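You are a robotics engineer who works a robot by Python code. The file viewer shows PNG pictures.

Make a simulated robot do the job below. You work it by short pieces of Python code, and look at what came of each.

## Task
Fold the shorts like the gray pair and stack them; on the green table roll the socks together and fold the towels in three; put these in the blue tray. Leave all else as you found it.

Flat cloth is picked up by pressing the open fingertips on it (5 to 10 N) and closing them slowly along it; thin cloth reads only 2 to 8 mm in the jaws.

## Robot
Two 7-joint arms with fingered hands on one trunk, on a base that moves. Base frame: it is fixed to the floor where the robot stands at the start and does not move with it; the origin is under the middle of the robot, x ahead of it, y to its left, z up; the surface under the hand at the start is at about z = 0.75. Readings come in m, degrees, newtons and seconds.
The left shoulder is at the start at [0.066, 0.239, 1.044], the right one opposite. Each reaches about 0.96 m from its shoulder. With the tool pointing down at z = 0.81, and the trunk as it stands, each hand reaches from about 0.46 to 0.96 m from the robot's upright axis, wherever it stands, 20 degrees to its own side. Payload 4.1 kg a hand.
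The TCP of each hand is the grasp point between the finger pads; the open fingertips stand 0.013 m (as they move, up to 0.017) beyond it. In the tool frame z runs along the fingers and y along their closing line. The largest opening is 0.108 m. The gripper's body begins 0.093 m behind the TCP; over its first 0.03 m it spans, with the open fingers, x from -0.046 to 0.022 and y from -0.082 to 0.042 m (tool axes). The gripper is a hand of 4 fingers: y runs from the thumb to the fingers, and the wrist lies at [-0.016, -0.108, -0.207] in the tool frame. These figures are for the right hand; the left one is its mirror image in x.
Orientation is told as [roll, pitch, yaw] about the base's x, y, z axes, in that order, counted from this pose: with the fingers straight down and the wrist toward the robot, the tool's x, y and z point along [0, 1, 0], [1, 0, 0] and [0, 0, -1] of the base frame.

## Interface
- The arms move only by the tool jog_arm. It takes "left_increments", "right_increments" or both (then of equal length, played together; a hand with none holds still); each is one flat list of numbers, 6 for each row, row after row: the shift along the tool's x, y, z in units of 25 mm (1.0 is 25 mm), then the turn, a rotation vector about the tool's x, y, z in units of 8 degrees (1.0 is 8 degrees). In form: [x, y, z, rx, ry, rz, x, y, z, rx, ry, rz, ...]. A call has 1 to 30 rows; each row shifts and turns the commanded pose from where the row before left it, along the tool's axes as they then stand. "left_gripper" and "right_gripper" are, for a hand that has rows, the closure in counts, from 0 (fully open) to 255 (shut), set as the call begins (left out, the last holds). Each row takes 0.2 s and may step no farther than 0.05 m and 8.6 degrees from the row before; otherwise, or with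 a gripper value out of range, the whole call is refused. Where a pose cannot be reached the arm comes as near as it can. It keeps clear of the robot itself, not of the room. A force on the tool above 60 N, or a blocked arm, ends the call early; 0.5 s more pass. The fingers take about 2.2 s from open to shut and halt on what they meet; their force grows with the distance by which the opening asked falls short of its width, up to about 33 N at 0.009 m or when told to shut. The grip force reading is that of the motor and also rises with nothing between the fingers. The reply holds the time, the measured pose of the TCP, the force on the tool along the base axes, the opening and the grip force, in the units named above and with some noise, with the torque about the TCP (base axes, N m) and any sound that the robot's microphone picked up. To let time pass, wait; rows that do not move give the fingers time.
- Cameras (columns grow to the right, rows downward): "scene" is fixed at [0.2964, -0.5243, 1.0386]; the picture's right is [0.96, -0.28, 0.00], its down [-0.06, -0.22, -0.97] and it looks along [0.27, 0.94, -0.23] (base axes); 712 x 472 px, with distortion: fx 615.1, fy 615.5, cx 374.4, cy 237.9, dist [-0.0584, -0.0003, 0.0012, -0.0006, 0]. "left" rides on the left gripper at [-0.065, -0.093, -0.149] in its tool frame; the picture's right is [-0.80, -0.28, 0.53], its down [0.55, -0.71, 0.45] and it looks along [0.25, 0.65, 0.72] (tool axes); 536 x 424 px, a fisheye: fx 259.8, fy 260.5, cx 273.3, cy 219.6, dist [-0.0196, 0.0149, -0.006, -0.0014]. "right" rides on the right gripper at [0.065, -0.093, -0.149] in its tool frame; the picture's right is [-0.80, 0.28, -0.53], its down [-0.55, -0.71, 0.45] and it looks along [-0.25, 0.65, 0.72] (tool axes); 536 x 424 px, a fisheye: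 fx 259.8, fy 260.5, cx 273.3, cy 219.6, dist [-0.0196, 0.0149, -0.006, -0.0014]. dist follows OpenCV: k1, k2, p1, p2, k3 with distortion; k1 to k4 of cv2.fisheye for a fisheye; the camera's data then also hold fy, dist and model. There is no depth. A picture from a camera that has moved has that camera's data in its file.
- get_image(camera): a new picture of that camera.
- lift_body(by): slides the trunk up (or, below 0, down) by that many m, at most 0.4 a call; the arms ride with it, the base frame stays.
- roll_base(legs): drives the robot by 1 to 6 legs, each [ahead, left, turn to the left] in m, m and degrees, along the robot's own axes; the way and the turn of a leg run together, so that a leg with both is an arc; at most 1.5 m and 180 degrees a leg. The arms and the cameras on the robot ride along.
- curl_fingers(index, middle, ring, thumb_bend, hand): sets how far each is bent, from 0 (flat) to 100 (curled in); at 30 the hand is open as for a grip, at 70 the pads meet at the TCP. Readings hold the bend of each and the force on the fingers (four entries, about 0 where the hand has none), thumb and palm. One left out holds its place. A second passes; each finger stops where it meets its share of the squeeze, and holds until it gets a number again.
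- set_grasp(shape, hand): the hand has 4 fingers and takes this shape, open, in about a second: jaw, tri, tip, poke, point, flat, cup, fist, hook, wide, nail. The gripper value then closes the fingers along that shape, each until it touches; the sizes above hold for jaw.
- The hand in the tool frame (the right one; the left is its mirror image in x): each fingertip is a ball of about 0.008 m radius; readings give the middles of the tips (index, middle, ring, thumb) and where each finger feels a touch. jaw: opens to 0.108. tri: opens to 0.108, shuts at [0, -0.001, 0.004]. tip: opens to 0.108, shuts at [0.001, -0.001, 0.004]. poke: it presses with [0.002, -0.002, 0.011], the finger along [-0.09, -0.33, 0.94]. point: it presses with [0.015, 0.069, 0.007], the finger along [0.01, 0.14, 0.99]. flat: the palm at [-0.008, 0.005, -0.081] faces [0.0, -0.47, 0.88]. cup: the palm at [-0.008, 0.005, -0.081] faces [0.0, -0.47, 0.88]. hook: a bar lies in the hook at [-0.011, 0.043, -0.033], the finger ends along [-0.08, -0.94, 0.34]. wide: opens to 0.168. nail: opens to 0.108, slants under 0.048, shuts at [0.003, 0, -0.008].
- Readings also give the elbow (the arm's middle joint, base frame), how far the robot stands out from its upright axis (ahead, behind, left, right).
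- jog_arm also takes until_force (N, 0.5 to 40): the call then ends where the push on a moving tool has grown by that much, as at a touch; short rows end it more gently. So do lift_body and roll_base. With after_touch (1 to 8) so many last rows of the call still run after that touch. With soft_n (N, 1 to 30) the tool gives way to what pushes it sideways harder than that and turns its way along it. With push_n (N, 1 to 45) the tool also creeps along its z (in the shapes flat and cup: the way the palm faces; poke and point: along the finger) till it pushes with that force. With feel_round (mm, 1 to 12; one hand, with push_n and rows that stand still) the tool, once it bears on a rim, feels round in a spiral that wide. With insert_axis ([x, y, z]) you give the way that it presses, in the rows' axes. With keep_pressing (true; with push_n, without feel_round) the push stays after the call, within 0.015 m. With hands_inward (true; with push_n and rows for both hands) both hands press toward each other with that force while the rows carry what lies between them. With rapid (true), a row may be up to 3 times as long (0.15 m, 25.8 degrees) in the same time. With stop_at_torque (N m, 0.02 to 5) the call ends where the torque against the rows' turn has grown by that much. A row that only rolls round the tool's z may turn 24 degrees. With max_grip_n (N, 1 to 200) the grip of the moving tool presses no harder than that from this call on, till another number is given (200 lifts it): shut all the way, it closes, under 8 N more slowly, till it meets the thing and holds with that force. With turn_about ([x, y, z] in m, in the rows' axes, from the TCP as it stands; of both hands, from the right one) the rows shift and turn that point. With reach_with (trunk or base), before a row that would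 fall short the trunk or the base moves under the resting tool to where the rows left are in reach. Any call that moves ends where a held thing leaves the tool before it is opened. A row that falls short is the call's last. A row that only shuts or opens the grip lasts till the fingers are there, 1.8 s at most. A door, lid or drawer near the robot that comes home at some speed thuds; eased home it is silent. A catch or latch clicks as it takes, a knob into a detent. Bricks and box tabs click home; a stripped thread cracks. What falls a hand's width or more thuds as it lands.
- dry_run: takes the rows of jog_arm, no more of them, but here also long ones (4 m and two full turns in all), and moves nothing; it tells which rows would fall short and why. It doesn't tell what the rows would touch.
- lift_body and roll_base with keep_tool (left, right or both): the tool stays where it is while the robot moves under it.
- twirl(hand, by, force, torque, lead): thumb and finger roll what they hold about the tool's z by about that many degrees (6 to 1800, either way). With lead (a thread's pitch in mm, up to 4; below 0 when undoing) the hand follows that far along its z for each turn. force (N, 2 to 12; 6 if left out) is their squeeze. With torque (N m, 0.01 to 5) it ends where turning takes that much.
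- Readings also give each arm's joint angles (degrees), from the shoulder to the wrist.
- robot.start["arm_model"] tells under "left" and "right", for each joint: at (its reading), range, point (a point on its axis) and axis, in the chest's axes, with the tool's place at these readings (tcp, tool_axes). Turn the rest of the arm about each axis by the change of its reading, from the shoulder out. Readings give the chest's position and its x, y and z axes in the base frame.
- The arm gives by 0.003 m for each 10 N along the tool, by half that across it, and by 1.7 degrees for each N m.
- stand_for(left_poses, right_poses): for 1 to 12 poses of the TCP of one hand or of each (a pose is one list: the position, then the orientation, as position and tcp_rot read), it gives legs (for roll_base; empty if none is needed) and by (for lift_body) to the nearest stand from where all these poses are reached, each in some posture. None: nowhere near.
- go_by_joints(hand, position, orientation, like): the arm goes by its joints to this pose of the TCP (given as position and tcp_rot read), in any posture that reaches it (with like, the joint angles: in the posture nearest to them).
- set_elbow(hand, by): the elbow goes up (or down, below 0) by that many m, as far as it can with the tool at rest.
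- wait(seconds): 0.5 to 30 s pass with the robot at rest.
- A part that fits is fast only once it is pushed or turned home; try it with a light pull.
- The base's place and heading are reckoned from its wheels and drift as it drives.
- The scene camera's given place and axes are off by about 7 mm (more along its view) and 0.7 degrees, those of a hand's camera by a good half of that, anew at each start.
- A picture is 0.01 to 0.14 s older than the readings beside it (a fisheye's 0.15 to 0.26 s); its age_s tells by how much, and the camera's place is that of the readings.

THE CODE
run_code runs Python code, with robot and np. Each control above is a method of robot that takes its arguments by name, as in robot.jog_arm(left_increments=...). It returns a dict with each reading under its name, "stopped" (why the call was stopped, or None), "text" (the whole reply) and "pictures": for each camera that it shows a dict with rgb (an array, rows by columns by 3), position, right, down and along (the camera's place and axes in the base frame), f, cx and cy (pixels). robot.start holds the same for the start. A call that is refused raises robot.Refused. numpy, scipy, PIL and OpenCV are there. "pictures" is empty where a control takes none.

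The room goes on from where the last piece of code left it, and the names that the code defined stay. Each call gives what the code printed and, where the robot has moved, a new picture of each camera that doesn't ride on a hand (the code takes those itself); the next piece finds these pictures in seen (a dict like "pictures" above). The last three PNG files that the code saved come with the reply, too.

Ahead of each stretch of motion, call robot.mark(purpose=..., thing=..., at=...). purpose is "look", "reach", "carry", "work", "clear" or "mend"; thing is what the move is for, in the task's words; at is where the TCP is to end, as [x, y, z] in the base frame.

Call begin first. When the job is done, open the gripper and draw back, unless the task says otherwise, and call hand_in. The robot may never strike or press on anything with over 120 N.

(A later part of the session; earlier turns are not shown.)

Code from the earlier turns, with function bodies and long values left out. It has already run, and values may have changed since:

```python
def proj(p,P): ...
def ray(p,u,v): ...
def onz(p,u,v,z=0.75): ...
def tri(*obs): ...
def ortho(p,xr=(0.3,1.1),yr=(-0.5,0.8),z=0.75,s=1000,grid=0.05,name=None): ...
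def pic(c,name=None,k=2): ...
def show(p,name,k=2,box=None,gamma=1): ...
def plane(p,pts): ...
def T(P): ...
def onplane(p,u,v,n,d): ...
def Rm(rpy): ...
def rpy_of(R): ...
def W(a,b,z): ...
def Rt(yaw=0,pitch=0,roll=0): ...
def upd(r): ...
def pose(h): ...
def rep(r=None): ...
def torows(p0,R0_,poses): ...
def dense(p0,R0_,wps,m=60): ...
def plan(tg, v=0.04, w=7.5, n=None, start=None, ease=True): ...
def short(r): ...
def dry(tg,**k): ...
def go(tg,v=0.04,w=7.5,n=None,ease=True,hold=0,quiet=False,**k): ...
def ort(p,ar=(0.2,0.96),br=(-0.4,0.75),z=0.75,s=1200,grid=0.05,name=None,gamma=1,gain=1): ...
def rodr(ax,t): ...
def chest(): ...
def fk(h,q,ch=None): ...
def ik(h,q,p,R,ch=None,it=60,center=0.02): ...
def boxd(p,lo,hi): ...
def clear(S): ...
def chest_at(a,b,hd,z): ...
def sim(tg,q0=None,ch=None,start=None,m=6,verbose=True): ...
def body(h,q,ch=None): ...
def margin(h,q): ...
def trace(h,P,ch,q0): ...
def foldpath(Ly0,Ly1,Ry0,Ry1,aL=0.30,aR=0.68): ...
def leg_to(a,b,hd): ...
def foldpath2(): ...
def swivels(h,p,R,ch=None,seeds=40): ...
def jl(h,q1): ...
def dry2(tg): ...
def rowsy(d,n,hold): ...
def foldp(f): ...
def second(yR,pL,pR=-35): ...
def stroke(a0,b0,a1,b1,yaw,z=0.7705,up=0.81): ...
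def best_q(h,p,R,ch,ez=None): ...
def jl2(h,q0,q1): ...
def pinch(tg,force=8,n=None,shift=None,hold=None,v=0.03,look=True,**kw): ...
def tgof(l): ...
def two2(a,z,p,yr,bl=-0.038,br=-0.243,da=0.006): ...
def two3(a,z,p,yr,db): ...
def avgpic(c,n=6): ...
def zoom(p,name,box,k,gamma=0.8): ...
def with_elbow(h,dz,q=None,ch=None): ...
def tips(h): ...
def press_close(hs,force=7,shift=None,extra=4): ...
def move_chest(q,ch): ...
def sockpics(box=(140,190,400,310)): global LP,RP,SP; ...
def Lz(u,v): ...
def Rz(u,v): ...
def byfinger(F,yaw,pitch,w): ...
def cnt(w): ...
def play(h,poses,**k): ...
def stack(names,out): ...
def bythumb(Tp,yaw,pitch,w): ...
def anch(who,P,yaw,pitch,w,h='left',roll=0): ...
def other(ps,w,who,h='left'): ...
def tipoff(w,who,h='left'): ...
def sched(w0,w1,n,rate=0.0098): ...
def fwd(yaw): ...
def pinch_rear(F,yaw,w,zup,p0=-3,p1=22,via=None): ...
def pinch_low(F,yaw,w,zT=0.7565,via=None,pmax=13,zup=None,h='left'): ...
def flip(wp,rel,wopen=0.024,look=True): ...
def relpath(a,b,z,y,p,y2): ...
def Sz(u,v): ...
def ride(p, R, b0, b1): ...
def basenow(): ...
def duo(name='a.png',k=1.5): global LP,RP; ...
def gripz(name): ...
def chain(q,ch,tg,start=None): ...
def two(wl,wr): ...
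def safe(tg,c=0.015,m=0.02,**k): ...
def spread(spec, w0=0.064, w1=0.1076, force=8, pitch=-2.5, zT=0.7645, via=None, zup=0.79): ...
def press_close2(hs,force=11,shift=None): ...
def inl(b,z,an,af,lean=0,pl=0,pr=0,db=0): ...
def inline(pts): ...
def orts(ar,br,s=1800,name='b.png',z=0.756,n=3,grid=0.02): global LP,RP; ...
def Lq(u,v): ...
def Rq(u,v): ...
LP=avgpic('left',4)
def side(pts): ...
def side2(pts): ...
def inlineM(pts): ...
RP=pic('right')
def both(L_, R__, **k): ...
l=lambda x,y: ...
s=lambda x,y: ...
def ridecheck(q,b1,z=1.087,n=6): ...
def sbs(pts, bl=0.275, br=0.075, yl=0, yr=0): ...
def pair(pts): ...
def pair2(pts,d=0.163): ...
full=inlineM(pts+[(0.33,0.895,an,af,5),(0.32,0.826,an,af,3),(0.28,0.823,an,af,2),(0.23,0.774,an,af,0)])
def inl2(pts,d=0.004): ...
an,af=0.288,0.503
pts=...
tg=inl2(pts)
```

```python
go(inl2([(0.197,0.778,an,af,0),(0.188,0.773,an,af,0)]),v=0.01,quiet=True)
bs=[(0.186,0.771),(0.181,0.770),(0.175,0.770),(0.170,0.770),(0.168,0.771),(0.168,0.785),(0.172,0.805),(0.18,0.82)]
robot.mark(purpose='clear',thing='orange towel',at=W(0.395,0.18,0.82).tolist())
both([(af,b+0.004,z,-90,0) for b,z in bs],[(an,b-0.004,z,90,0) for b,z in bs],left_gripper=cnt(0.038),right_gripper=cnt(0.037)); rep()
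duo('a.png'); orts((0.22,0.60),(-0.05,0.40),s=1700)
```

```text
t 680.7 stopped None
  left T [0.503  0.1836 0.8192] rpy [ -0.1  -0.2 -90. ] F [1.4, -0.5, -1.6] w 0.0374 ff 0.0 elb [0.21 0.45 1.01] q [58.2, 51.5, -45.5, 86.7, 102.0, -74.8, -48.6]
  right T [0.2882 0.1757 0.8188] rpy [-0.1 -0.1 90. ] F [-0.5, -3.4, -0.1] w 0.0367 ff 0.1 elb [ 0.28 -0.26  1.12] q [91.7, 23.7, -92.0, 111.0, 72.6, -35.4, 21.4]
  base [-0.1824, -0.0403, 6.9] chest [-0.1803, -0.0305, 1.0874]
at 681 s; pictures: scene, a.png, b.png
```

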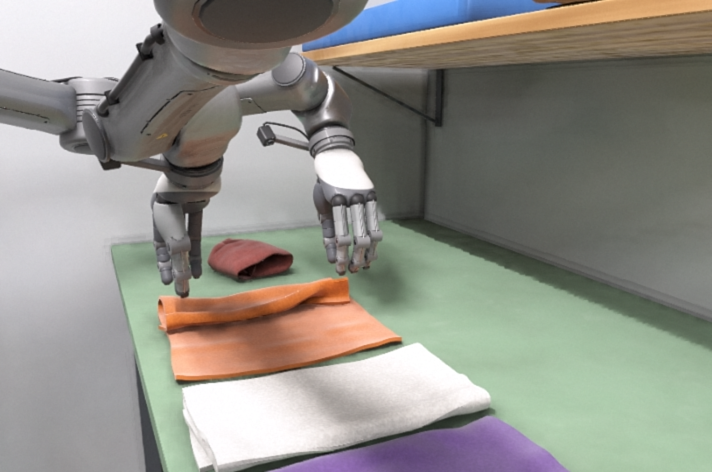

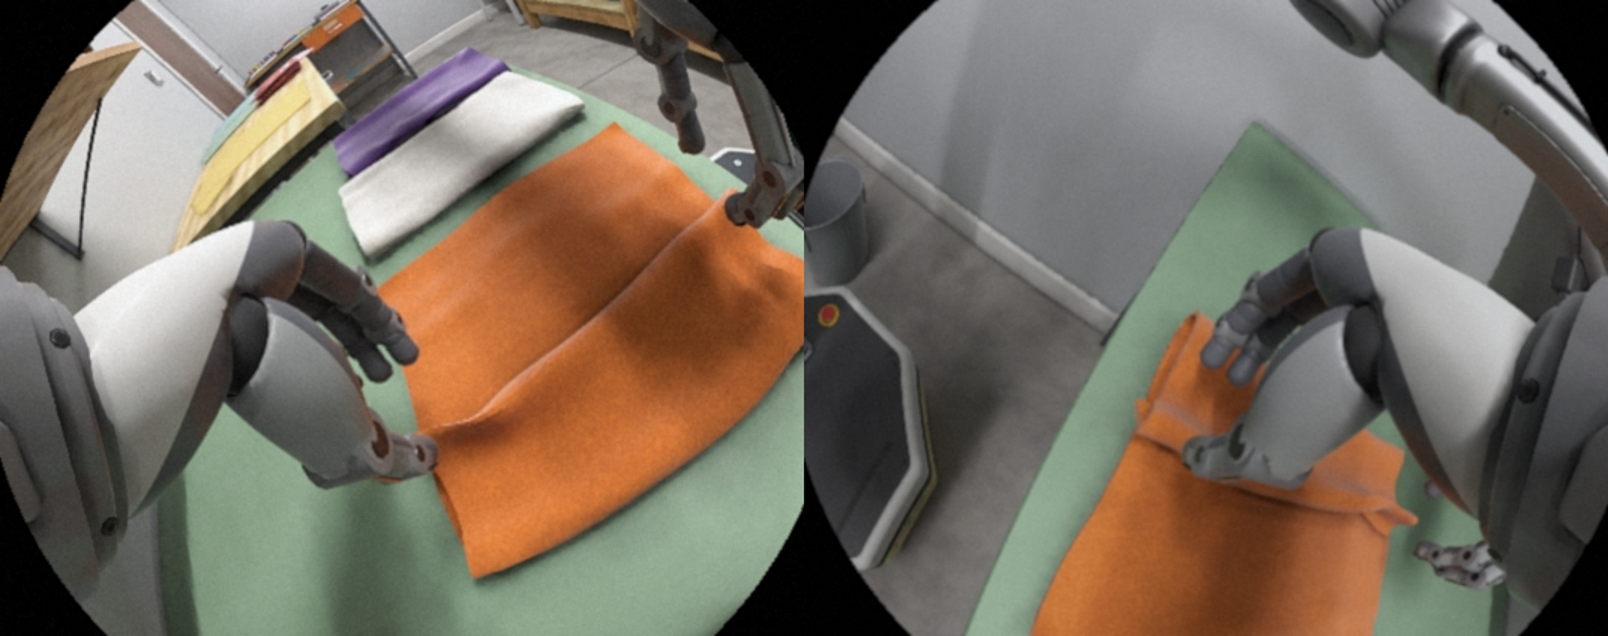

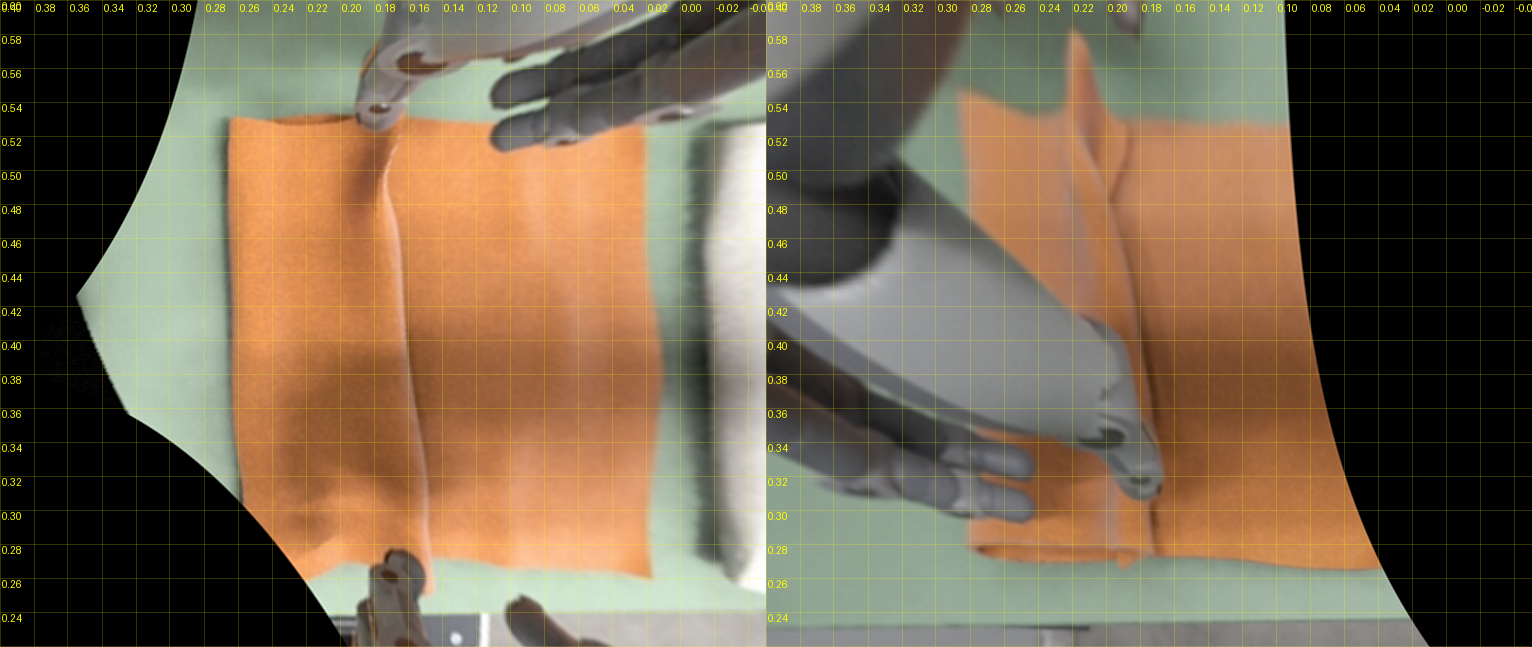

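```python
SP=avgpic('scene',6); zoom(SP,'a.png',(140,250,420,400),5)
zoom(RP,'b.png',(190,190,430,380),6)
zoom(LP,'c.png',(240,100,536,400),4)
```

```text
at 681 s; pictures: a.png, b.png, c.png
```

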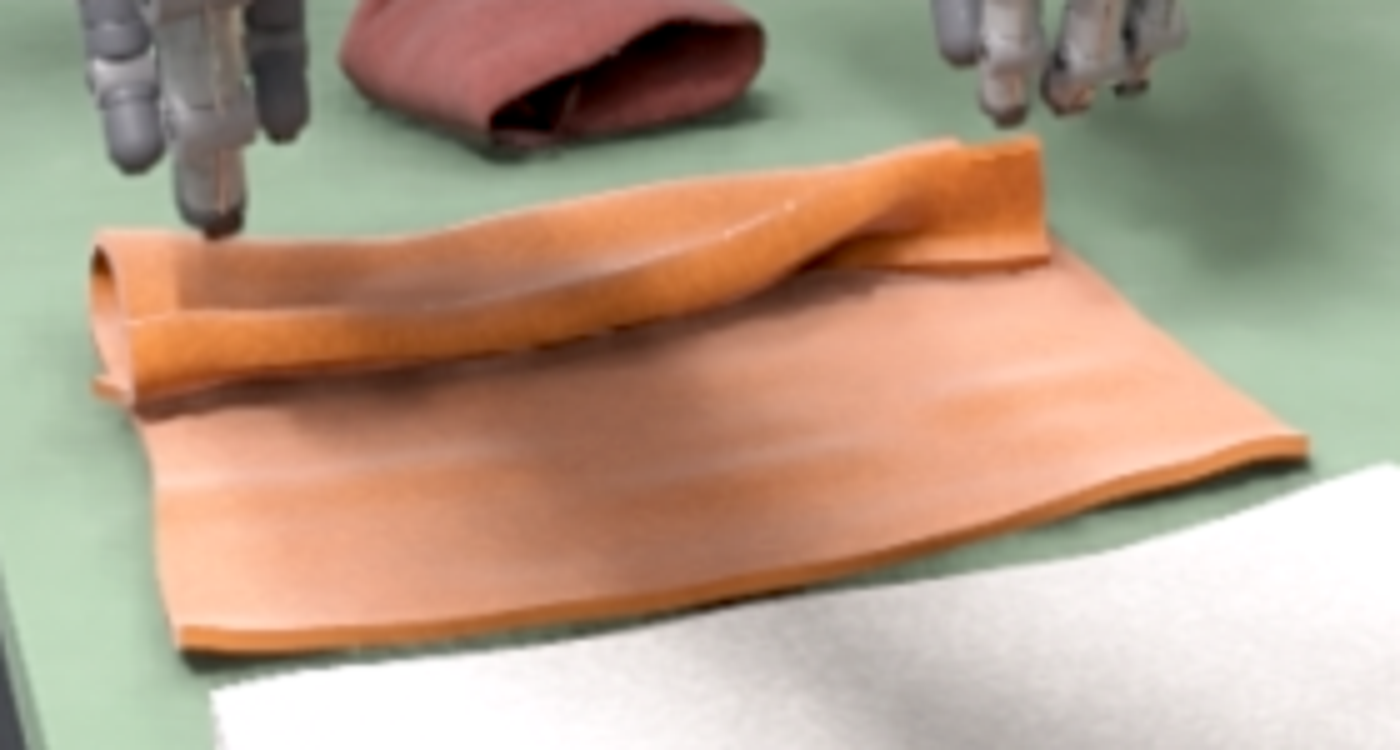

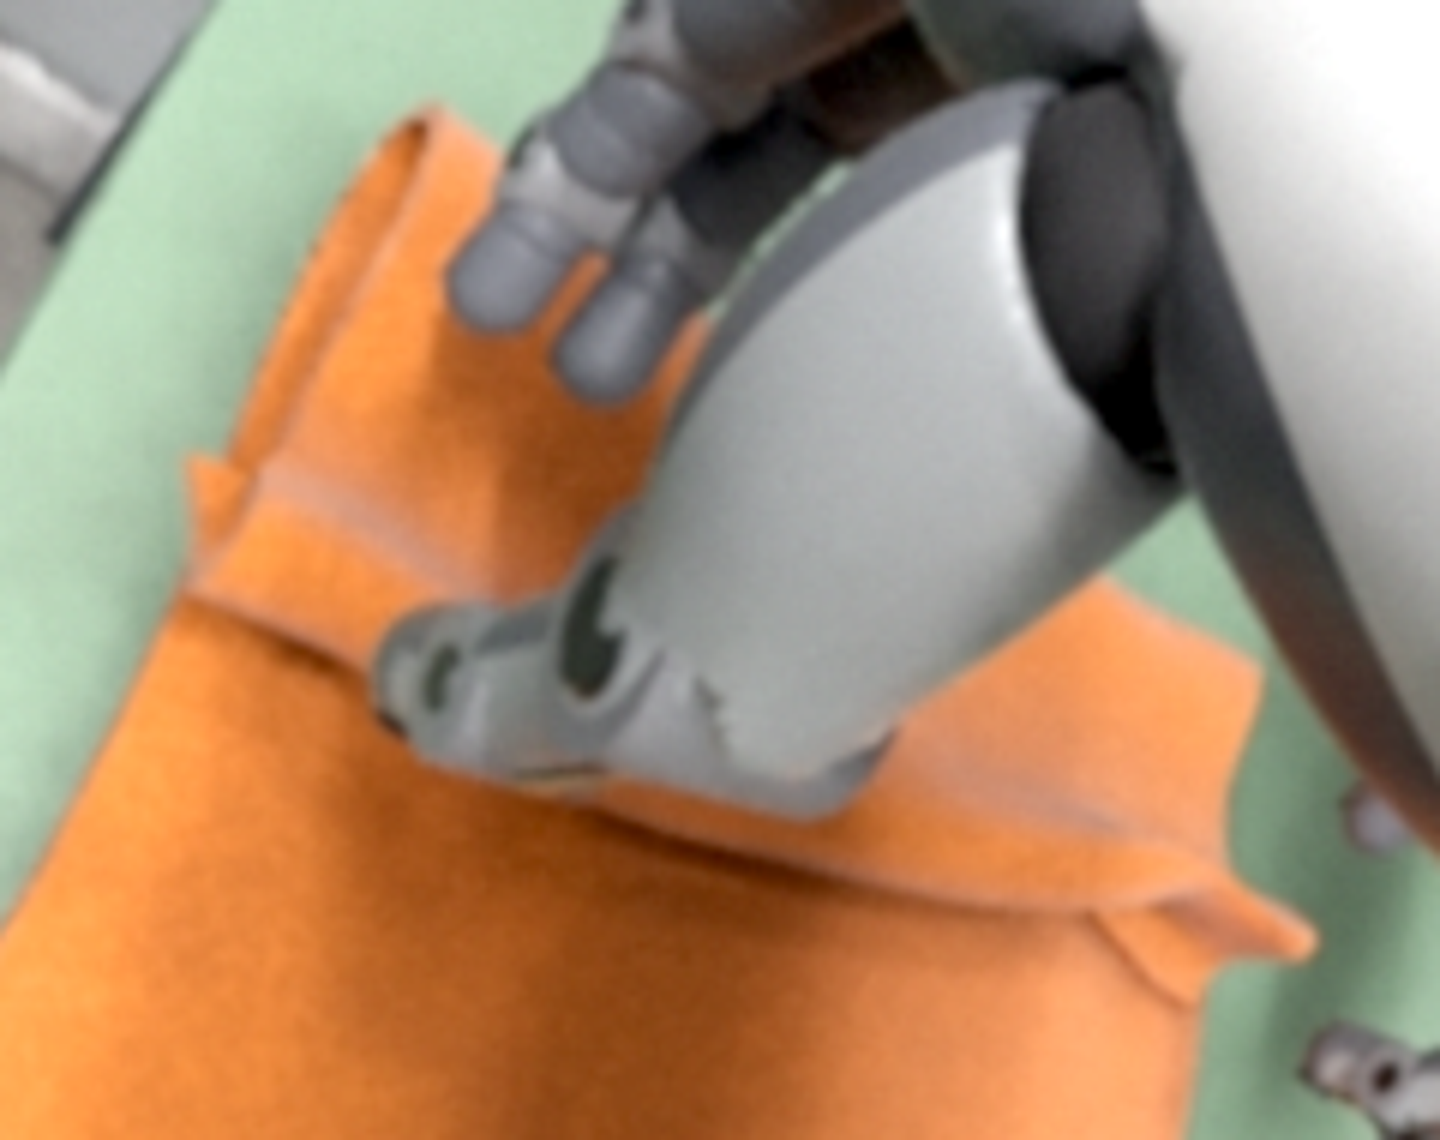

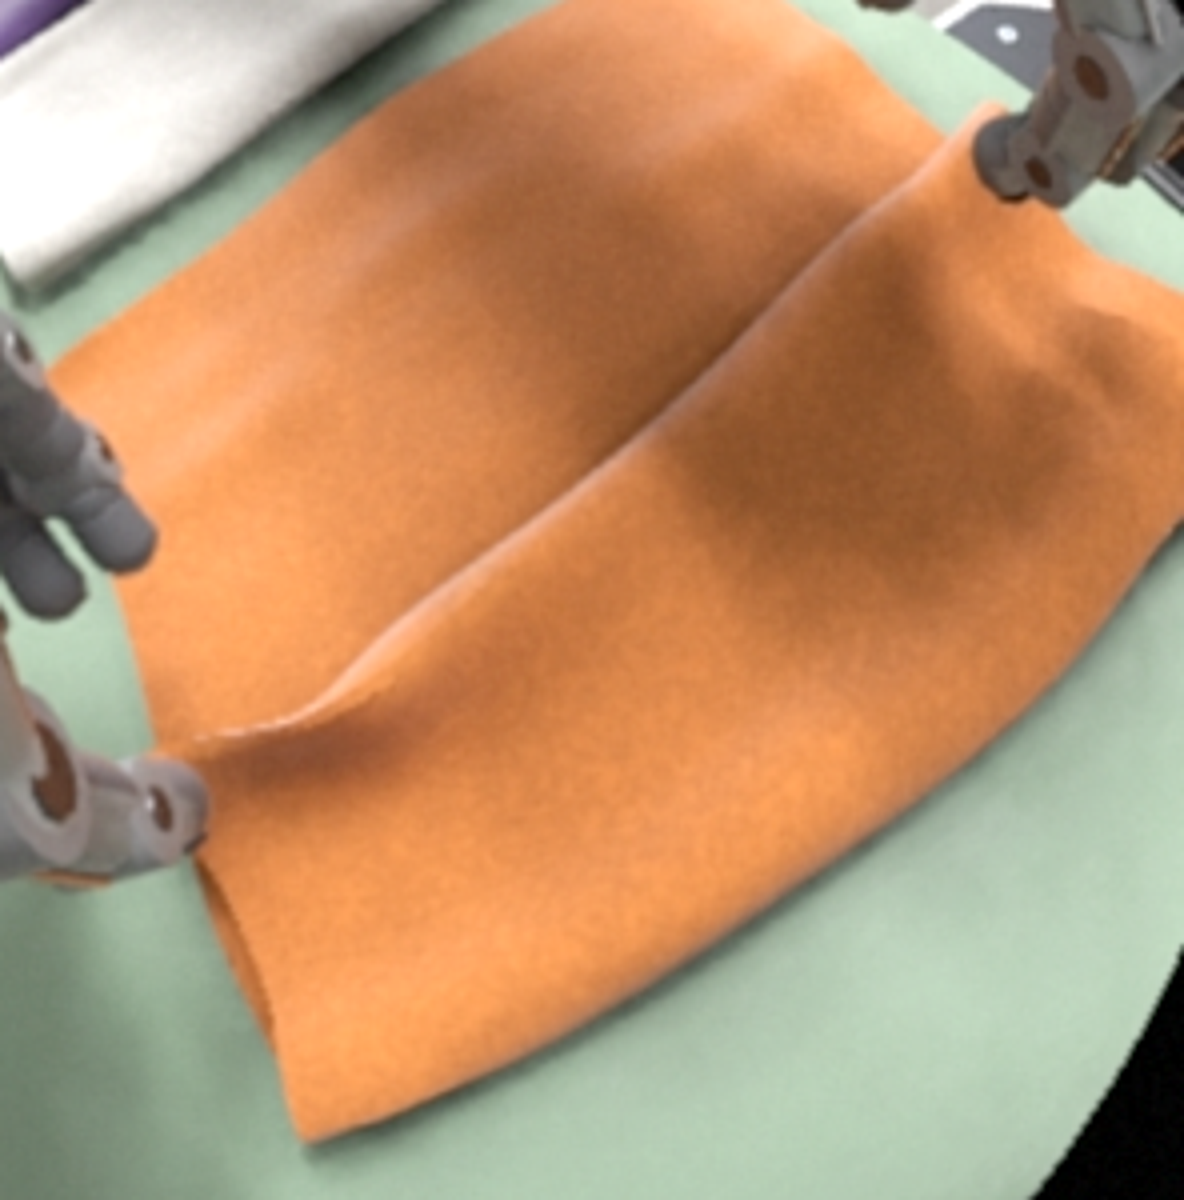

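```python
fl,fr=0.266,0.263
PL,RL=anch('T',(0.503,fl+0.012,0.7615),-90,-3.5,0.038,'left');PR,RR=anch('F',(0.291,fr+0.012,0.7615),90,2,0.037,'right')
up=np.array([0,0,1.])
tg={'left':[(PL+0.04*up-W(0,0.012,0),RL),(PL+0.002*up,RL)],'right':[(PR+0.04*up-W(0,0.012,0),RR),(PR+0.002*up,RR)]}
if safe(tg):
    robot.mark(purpose='reach',thing='orange towel',at=((PL+PR)/2).tolist())
    go(tg,v=0.018,quiet=True)
    press_close2(['left','right'],10,shift={'left':0.015,'right':-0.015})
    bl=T(pose('left')[0]);br=T(pose('right')[0]);print(bl,br)
    robot.mark(purpose='work',thing='orange towel',at=W(0.397,0.245,0.815).tolist())
    go({'left':[(W(0.503,bl[1]-0.003,0.79),Rt(-90,-2)),(W(0.503,bl[1]-0.012,0.817),Rt(-90,0))],'right':[(W(0.291,br[1]-0.003,0.79),Rt(90,1)),(W(0.291,br[1]-0.012,0.817),Rt(90,0))]},v=0.014)
    duo('a.png');gripz('b.png')
```

```text
err {'left': np.float64(0.0), 'right': np.float64(0.0)} clear {'left': (np.float64(0.05), 'wrist-shelf', 0.0), 'right': (np.float64(0.066), 'palm-table', 2.0)} mutual (np.float64(0.107), 'cam/palm', 2.0)
pressed {'left': ([0.7645, 0.7638, 0.7679, 0.7616], [1.2, -2.0, 7.3]), 'right': ([0.7608, 0.7613, 0.7652, 0.7646], [-0.8, -3.1, 7.5])} None
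closed {'left': ([[0.4918, 0.2265, 0.7641], [0.511, 0.224, 0.7634], [0.5277, 0.2313, 0.766], [0.5009, 0.2477, 0.7622]], [1.3, -2.4, 10.0], 0.0047), 'right': ([[0.2816, 0.2385, 0.7617], [0.2992, 0.2428, 0.7624], [0.3185, 0.2354, 0.7663], [0.2908, 0.2175, 0.763]], [-0.4, 2.1, 10.4], 0.0023)}
[0.50120442 0.23428057 0.7668    ] [0.29070549 0.2343361  0.767     ]
t 687.1 stopped None
  left T [0.5029 0.2234 0.8116] rpy [ -0.1   0.2 -90.1] F [-1.6, -2.3, -1.4] w 0.0 ff 33.1 elb [0.2  0.47 1.01] q [56.6, 53.9, -44.2, 84.9, 103.5, -76.4, -53.0]
  right T [0.2912 0.2212 0.8125] rpy [ 0.   0.3 89.9] F [1.5, -1.2, 0.2] w 0.0 ff 33.1 elb [ 0.28 -0.22  1.12] q [92.7, 16.9, -91.3, 103.7, 75.0, -36.0, 20.4]
  base [-0.1824, -0.0403, 6.9] chest [-0.1802, -0.0303, 1.0865]
at 687 s; pictures: scene, a.png, b.png
```

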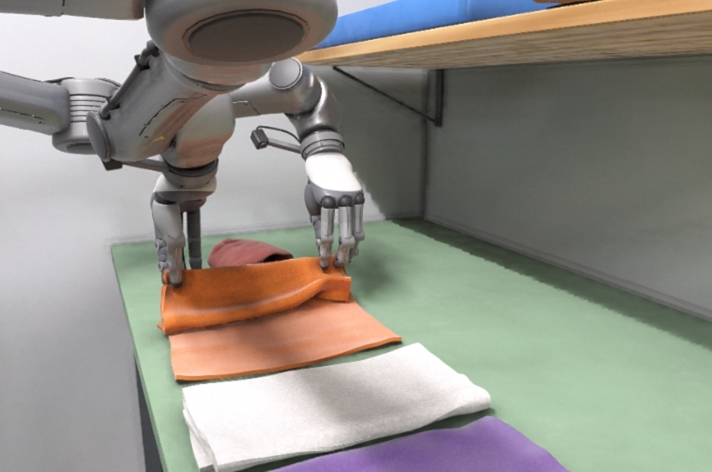

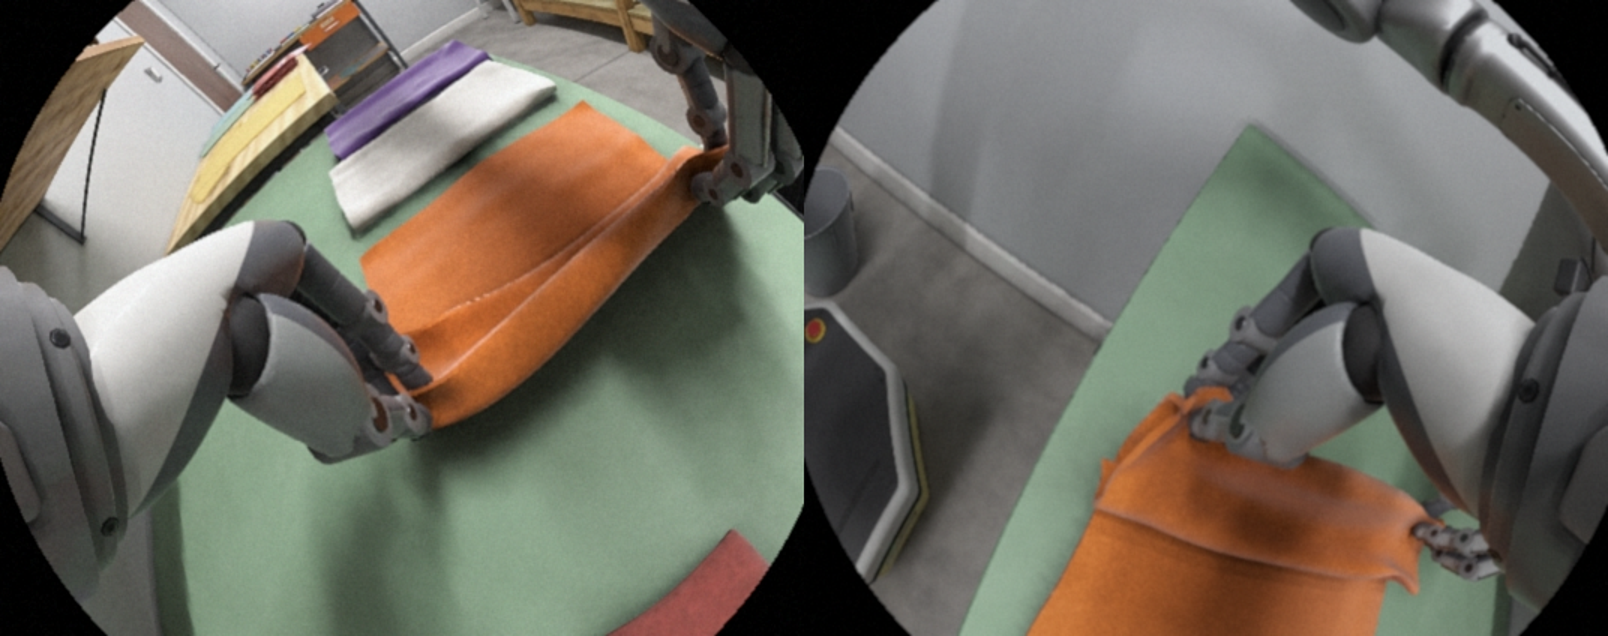

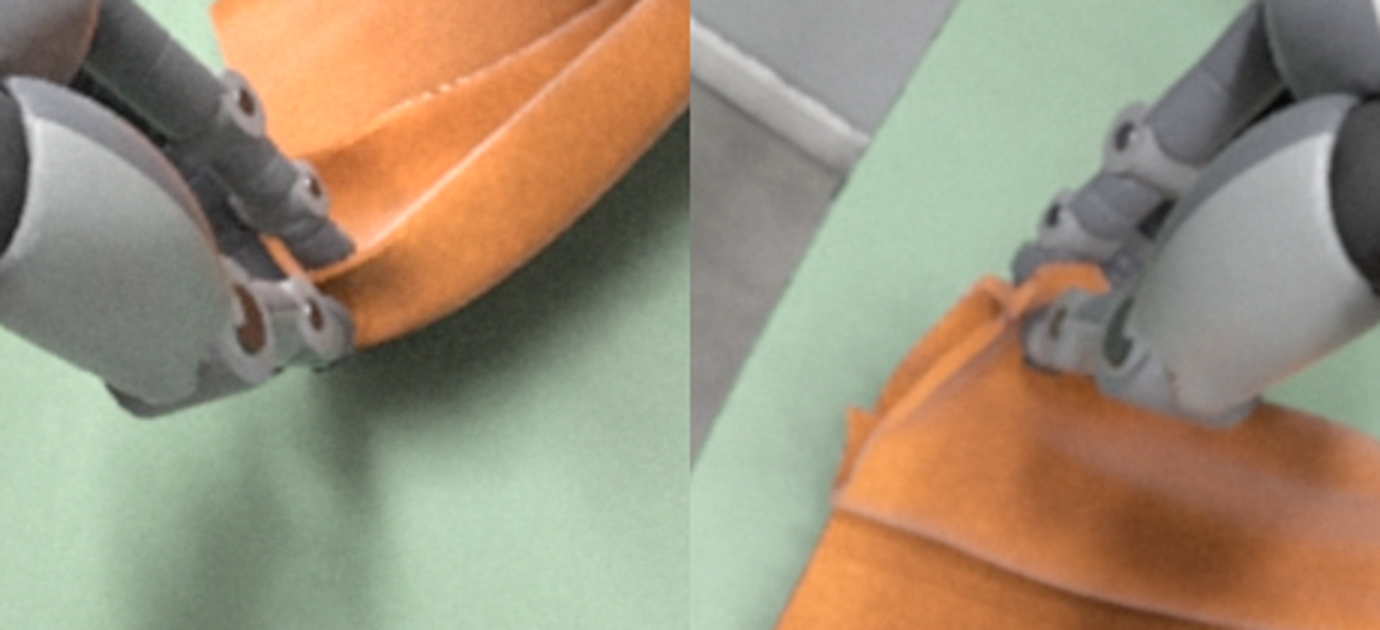

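```python
an,af=0.289,0.504
tg=inl2([(0.203,0.858,an,af,1),(0.178,0.885,an,af,2),(0.158,0.895,an,af,2)],d=0.002)
if safe(tg):
    go(tg,v=0.018)
    duo('a.png');SP=avgpic('scene',4); zoom(SP,'b.png',(120,160,440,400),4)
```

```text
err {'left': np.float64(0.0), 'right': np.float64(0.0)} clear {'left': (np.float64(0.029), 'wrist-shelf', 1.5), 'right': (np.float64(0.114), 'palm-table', 0.0)} mutual (np.float64(0.106), 'cam/palm', 0.0)
t 689.5 stopped None
  left T [0.5038 0.1601 0.8958] rpy [  1.8   0.  -89.7] F [-2.2, -0.8, -0.6] w 0.0 ff 33.0 elb [0.22 0.45 1.04] q [64.2, 53.0, -44.4, 90.5, 103.1, -76.9, -41.7]
  right T [0.2902 0.1559 0.8952] rpy [-1.6 -0.3 90.2] F [2.5, -1.1, 1.2] w 0.0 ff 33.2 elb [ 0.27 -0.29  1.18] q [97.9, 29.9, -87.2, 116.1, 81.1, -38.2, 19.0]
  base [-0.1824, -0.0403, 6.9] chest [-0.1801, -0.0309, 1.0871]
at 690 s; pictures: scene, a.png, b.png
```

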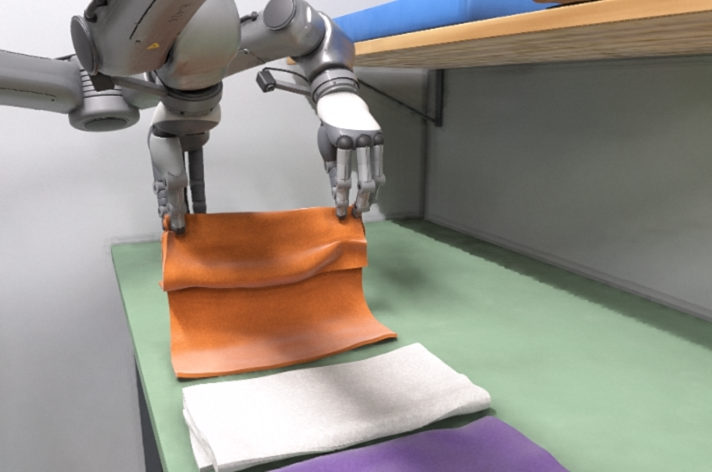

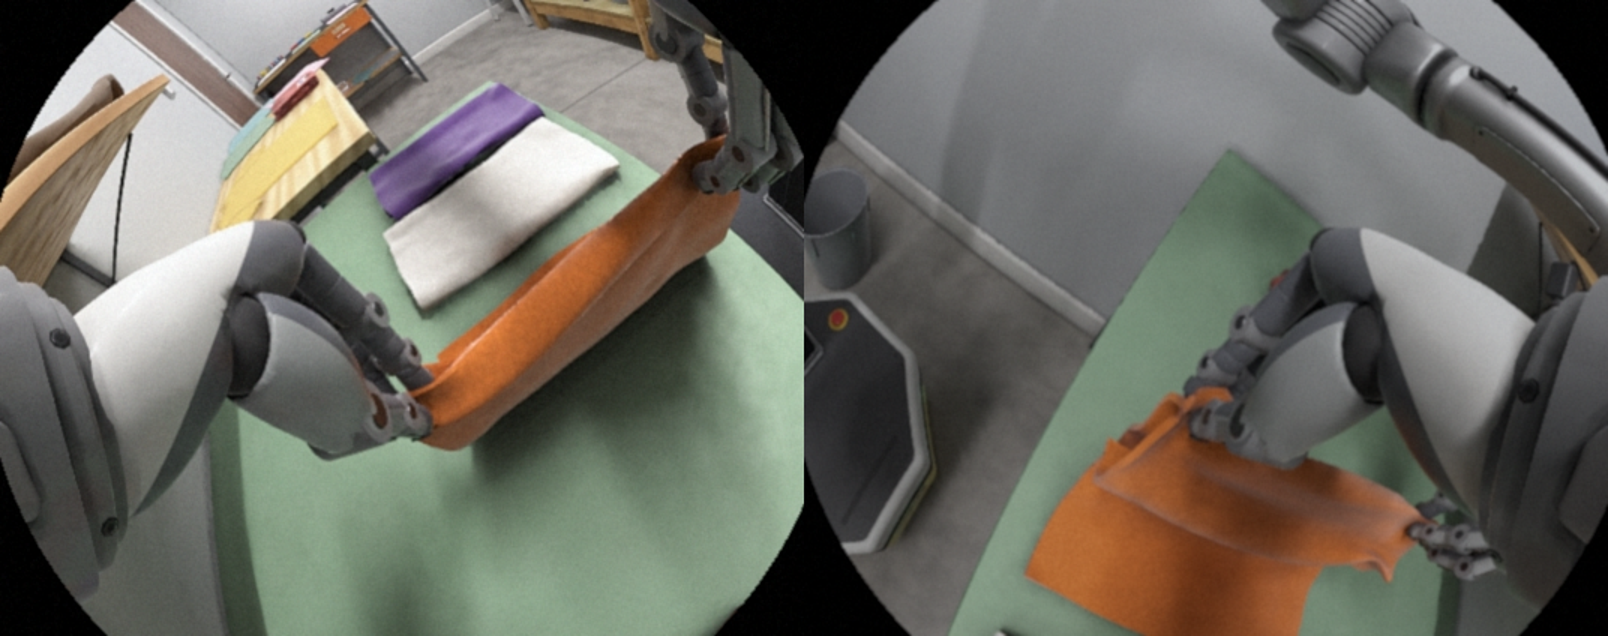

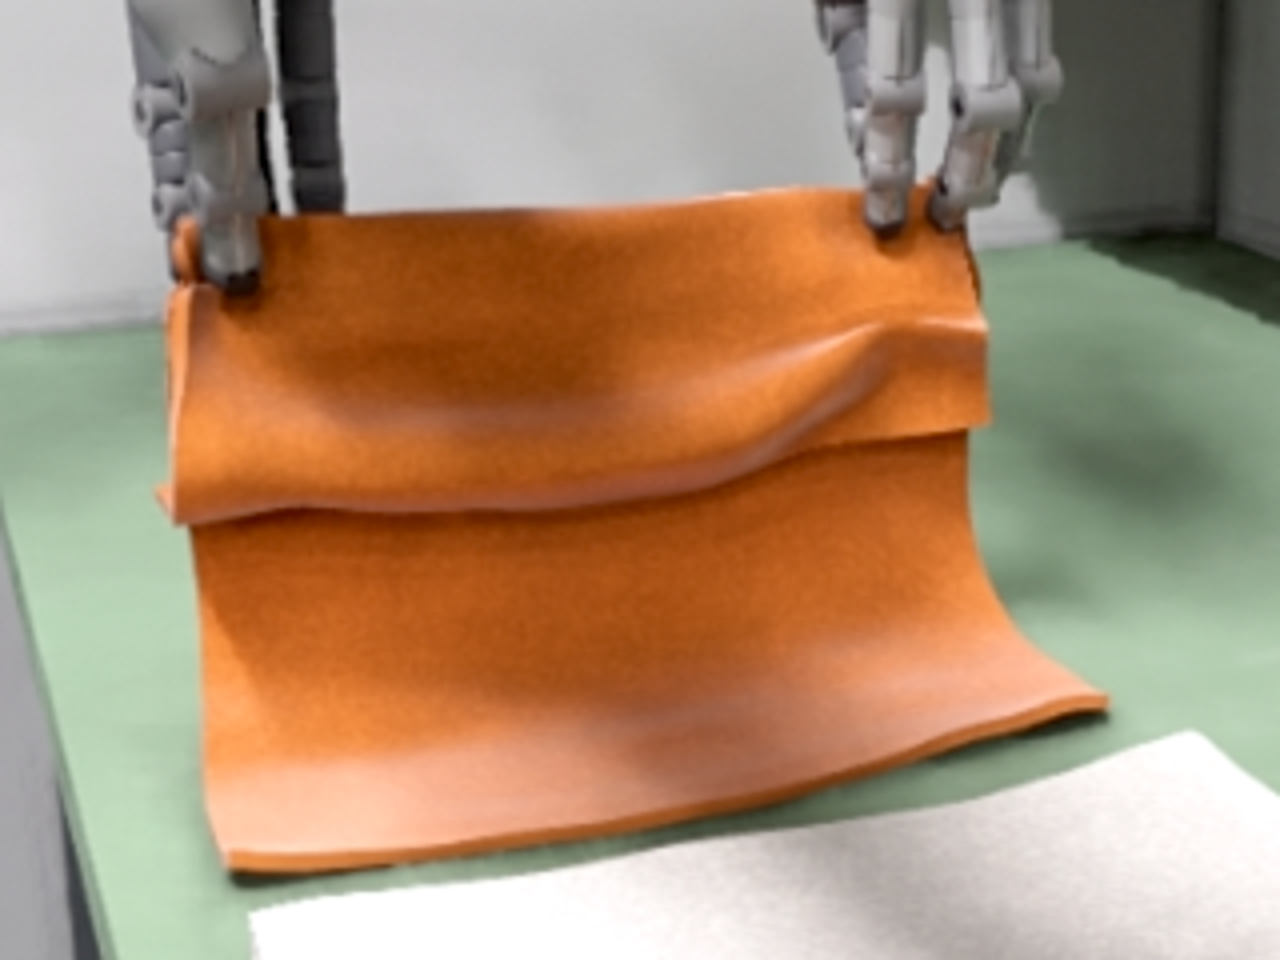

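```python
tg=inl2([(0.125,0.897,an,af,2),(0.092,0.888,an,af,2)],d=0.002)
if safe(tg):
    go(tg,v=0.025)
    duo('a.png');SP=avgpic('scene',4); zoom(SP,'b.png',(120,160,440,400),4)
```

```text
err {'left': np.float64(0.0), 'right': np.float64(0.0)} clear {'left': (np.float64(0.029), 'wrist-shelf', 0.8), 'right': (np.float64(0.187), 'palm-table', 2.0)} mutual (np.float64(0.107), 'cam/palm', 0.0)
t 691.5 stopped None
  left T [0.5032 0.0927 0.8883] rpy [  2.2   0.1 -90.1] F [-3.3, -2.3, 0.0] w 0.0 ff 33.1 elb [0.24 0.41 1.04] q [66.2, 46.9, -46.9, 91.3, 98.5, -74.3, -36.2]
  right T [0.2887 0.0896 0.8888] rpy [-2.1 -0.1 89.9] F [3.5, -0.4, 0.4] w 0.0 ff 33.1 elb [ 0.25 -0.35  1.18] q [95.9, 39.2, -88.9, 123.8, 79.3, -37.2, 17.4]
  base [-0.1824, -0.0402, 6.9] chest [-0.1799, -0.0316, 1.0866]
at 692 s; pictures: scene, a.png, b.png
```

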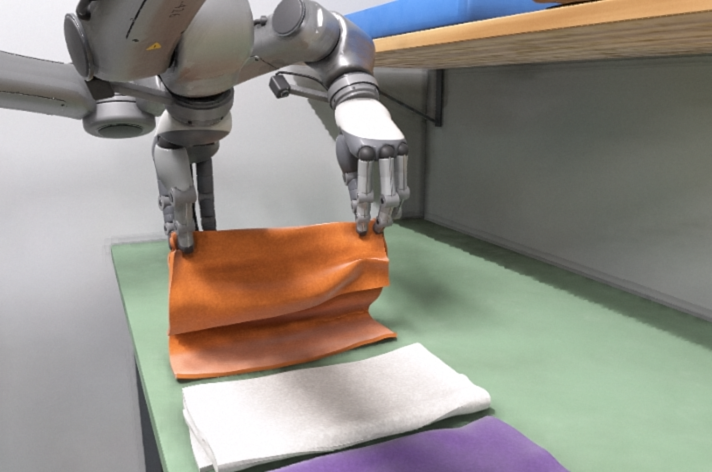

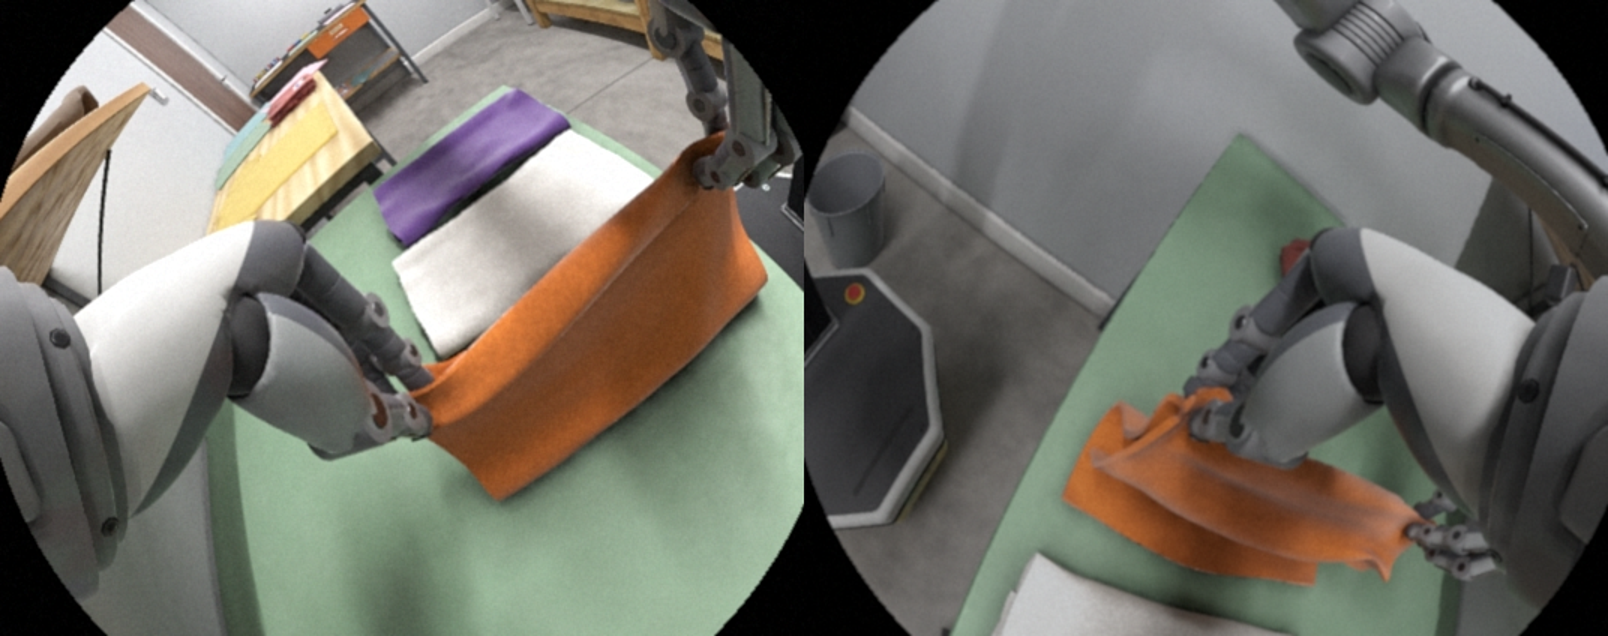

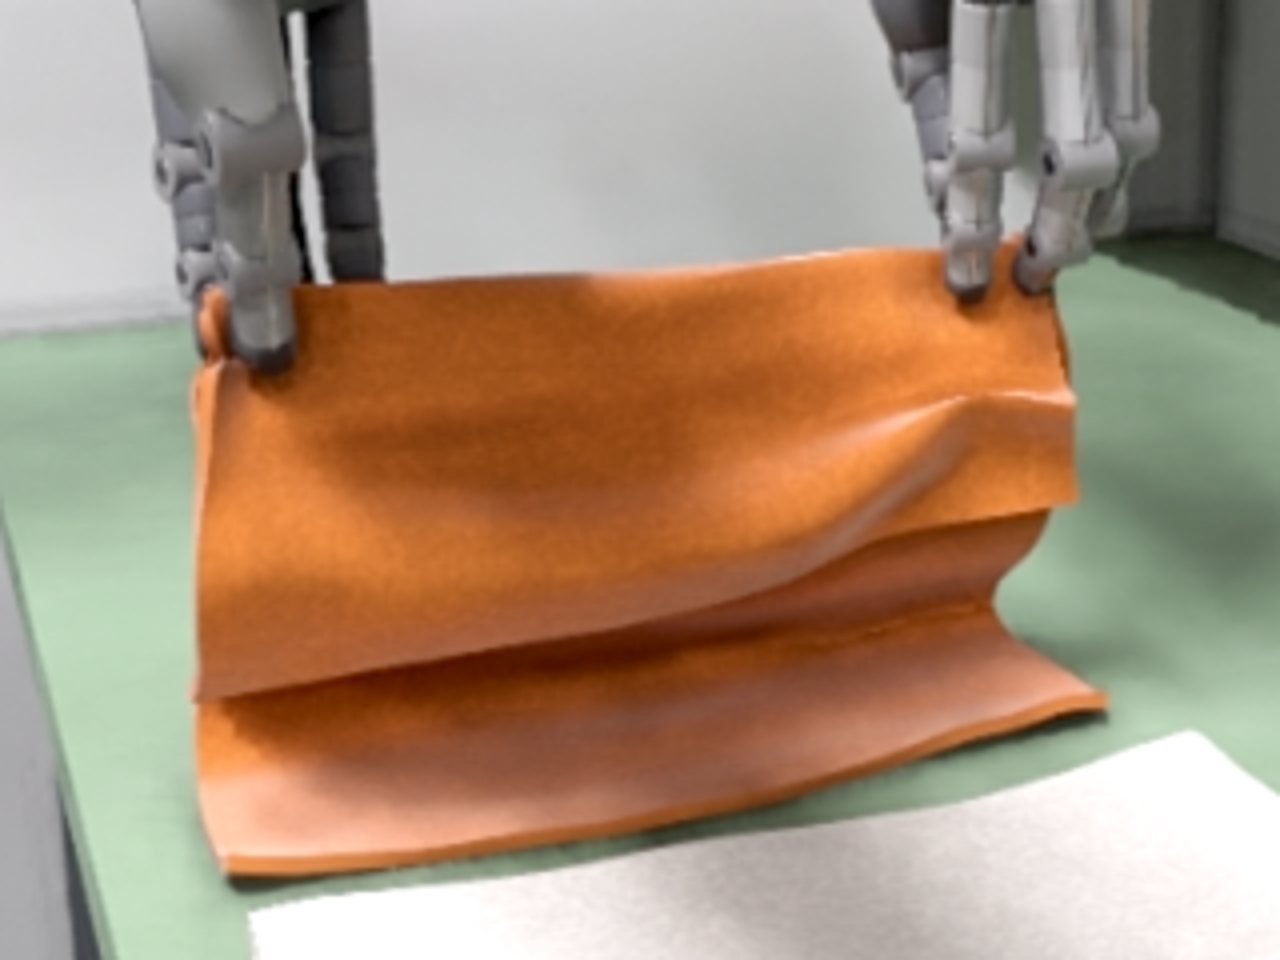

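```python
RP=avgpic('right',6);LP=avgpic('left',6)
zoom(RP,'a.png',(160,240,430,410),6,gamma=1.0)
zoom(SP,'b.png',(290,200,410,350),8,gamma=1.0)
zoom(LP,'c.png',(230,200,380,350),7,gamma=0.9)
def onb(p,u,v,b):
    w=ray(p,u,v);o=np.array(p['position']);ob=T(o)[1];wb=T(o+w)[1]-ob;return T(o+w*(b-ob)/wb)
for nm,(u,v) in {'near bottom':(169,335),'far corner':(389.5,285),'far ridge':(388.5,259),'near crest':(174,232),'far crest':(375,220)}.items():
    print(nm,np.round(onb(SP,u,v,0.085),3))
```

```text
near bottom [0.271 0.085 0.787]
far corner [0.536 0.085 0.808]
far ridge [0.534 0.085 0.842]
near crest [0.285 0.085 0.899]
far crest [0.516 0.085 0.892]
at 692 s; pictures: a.png, b.png, c.png
```

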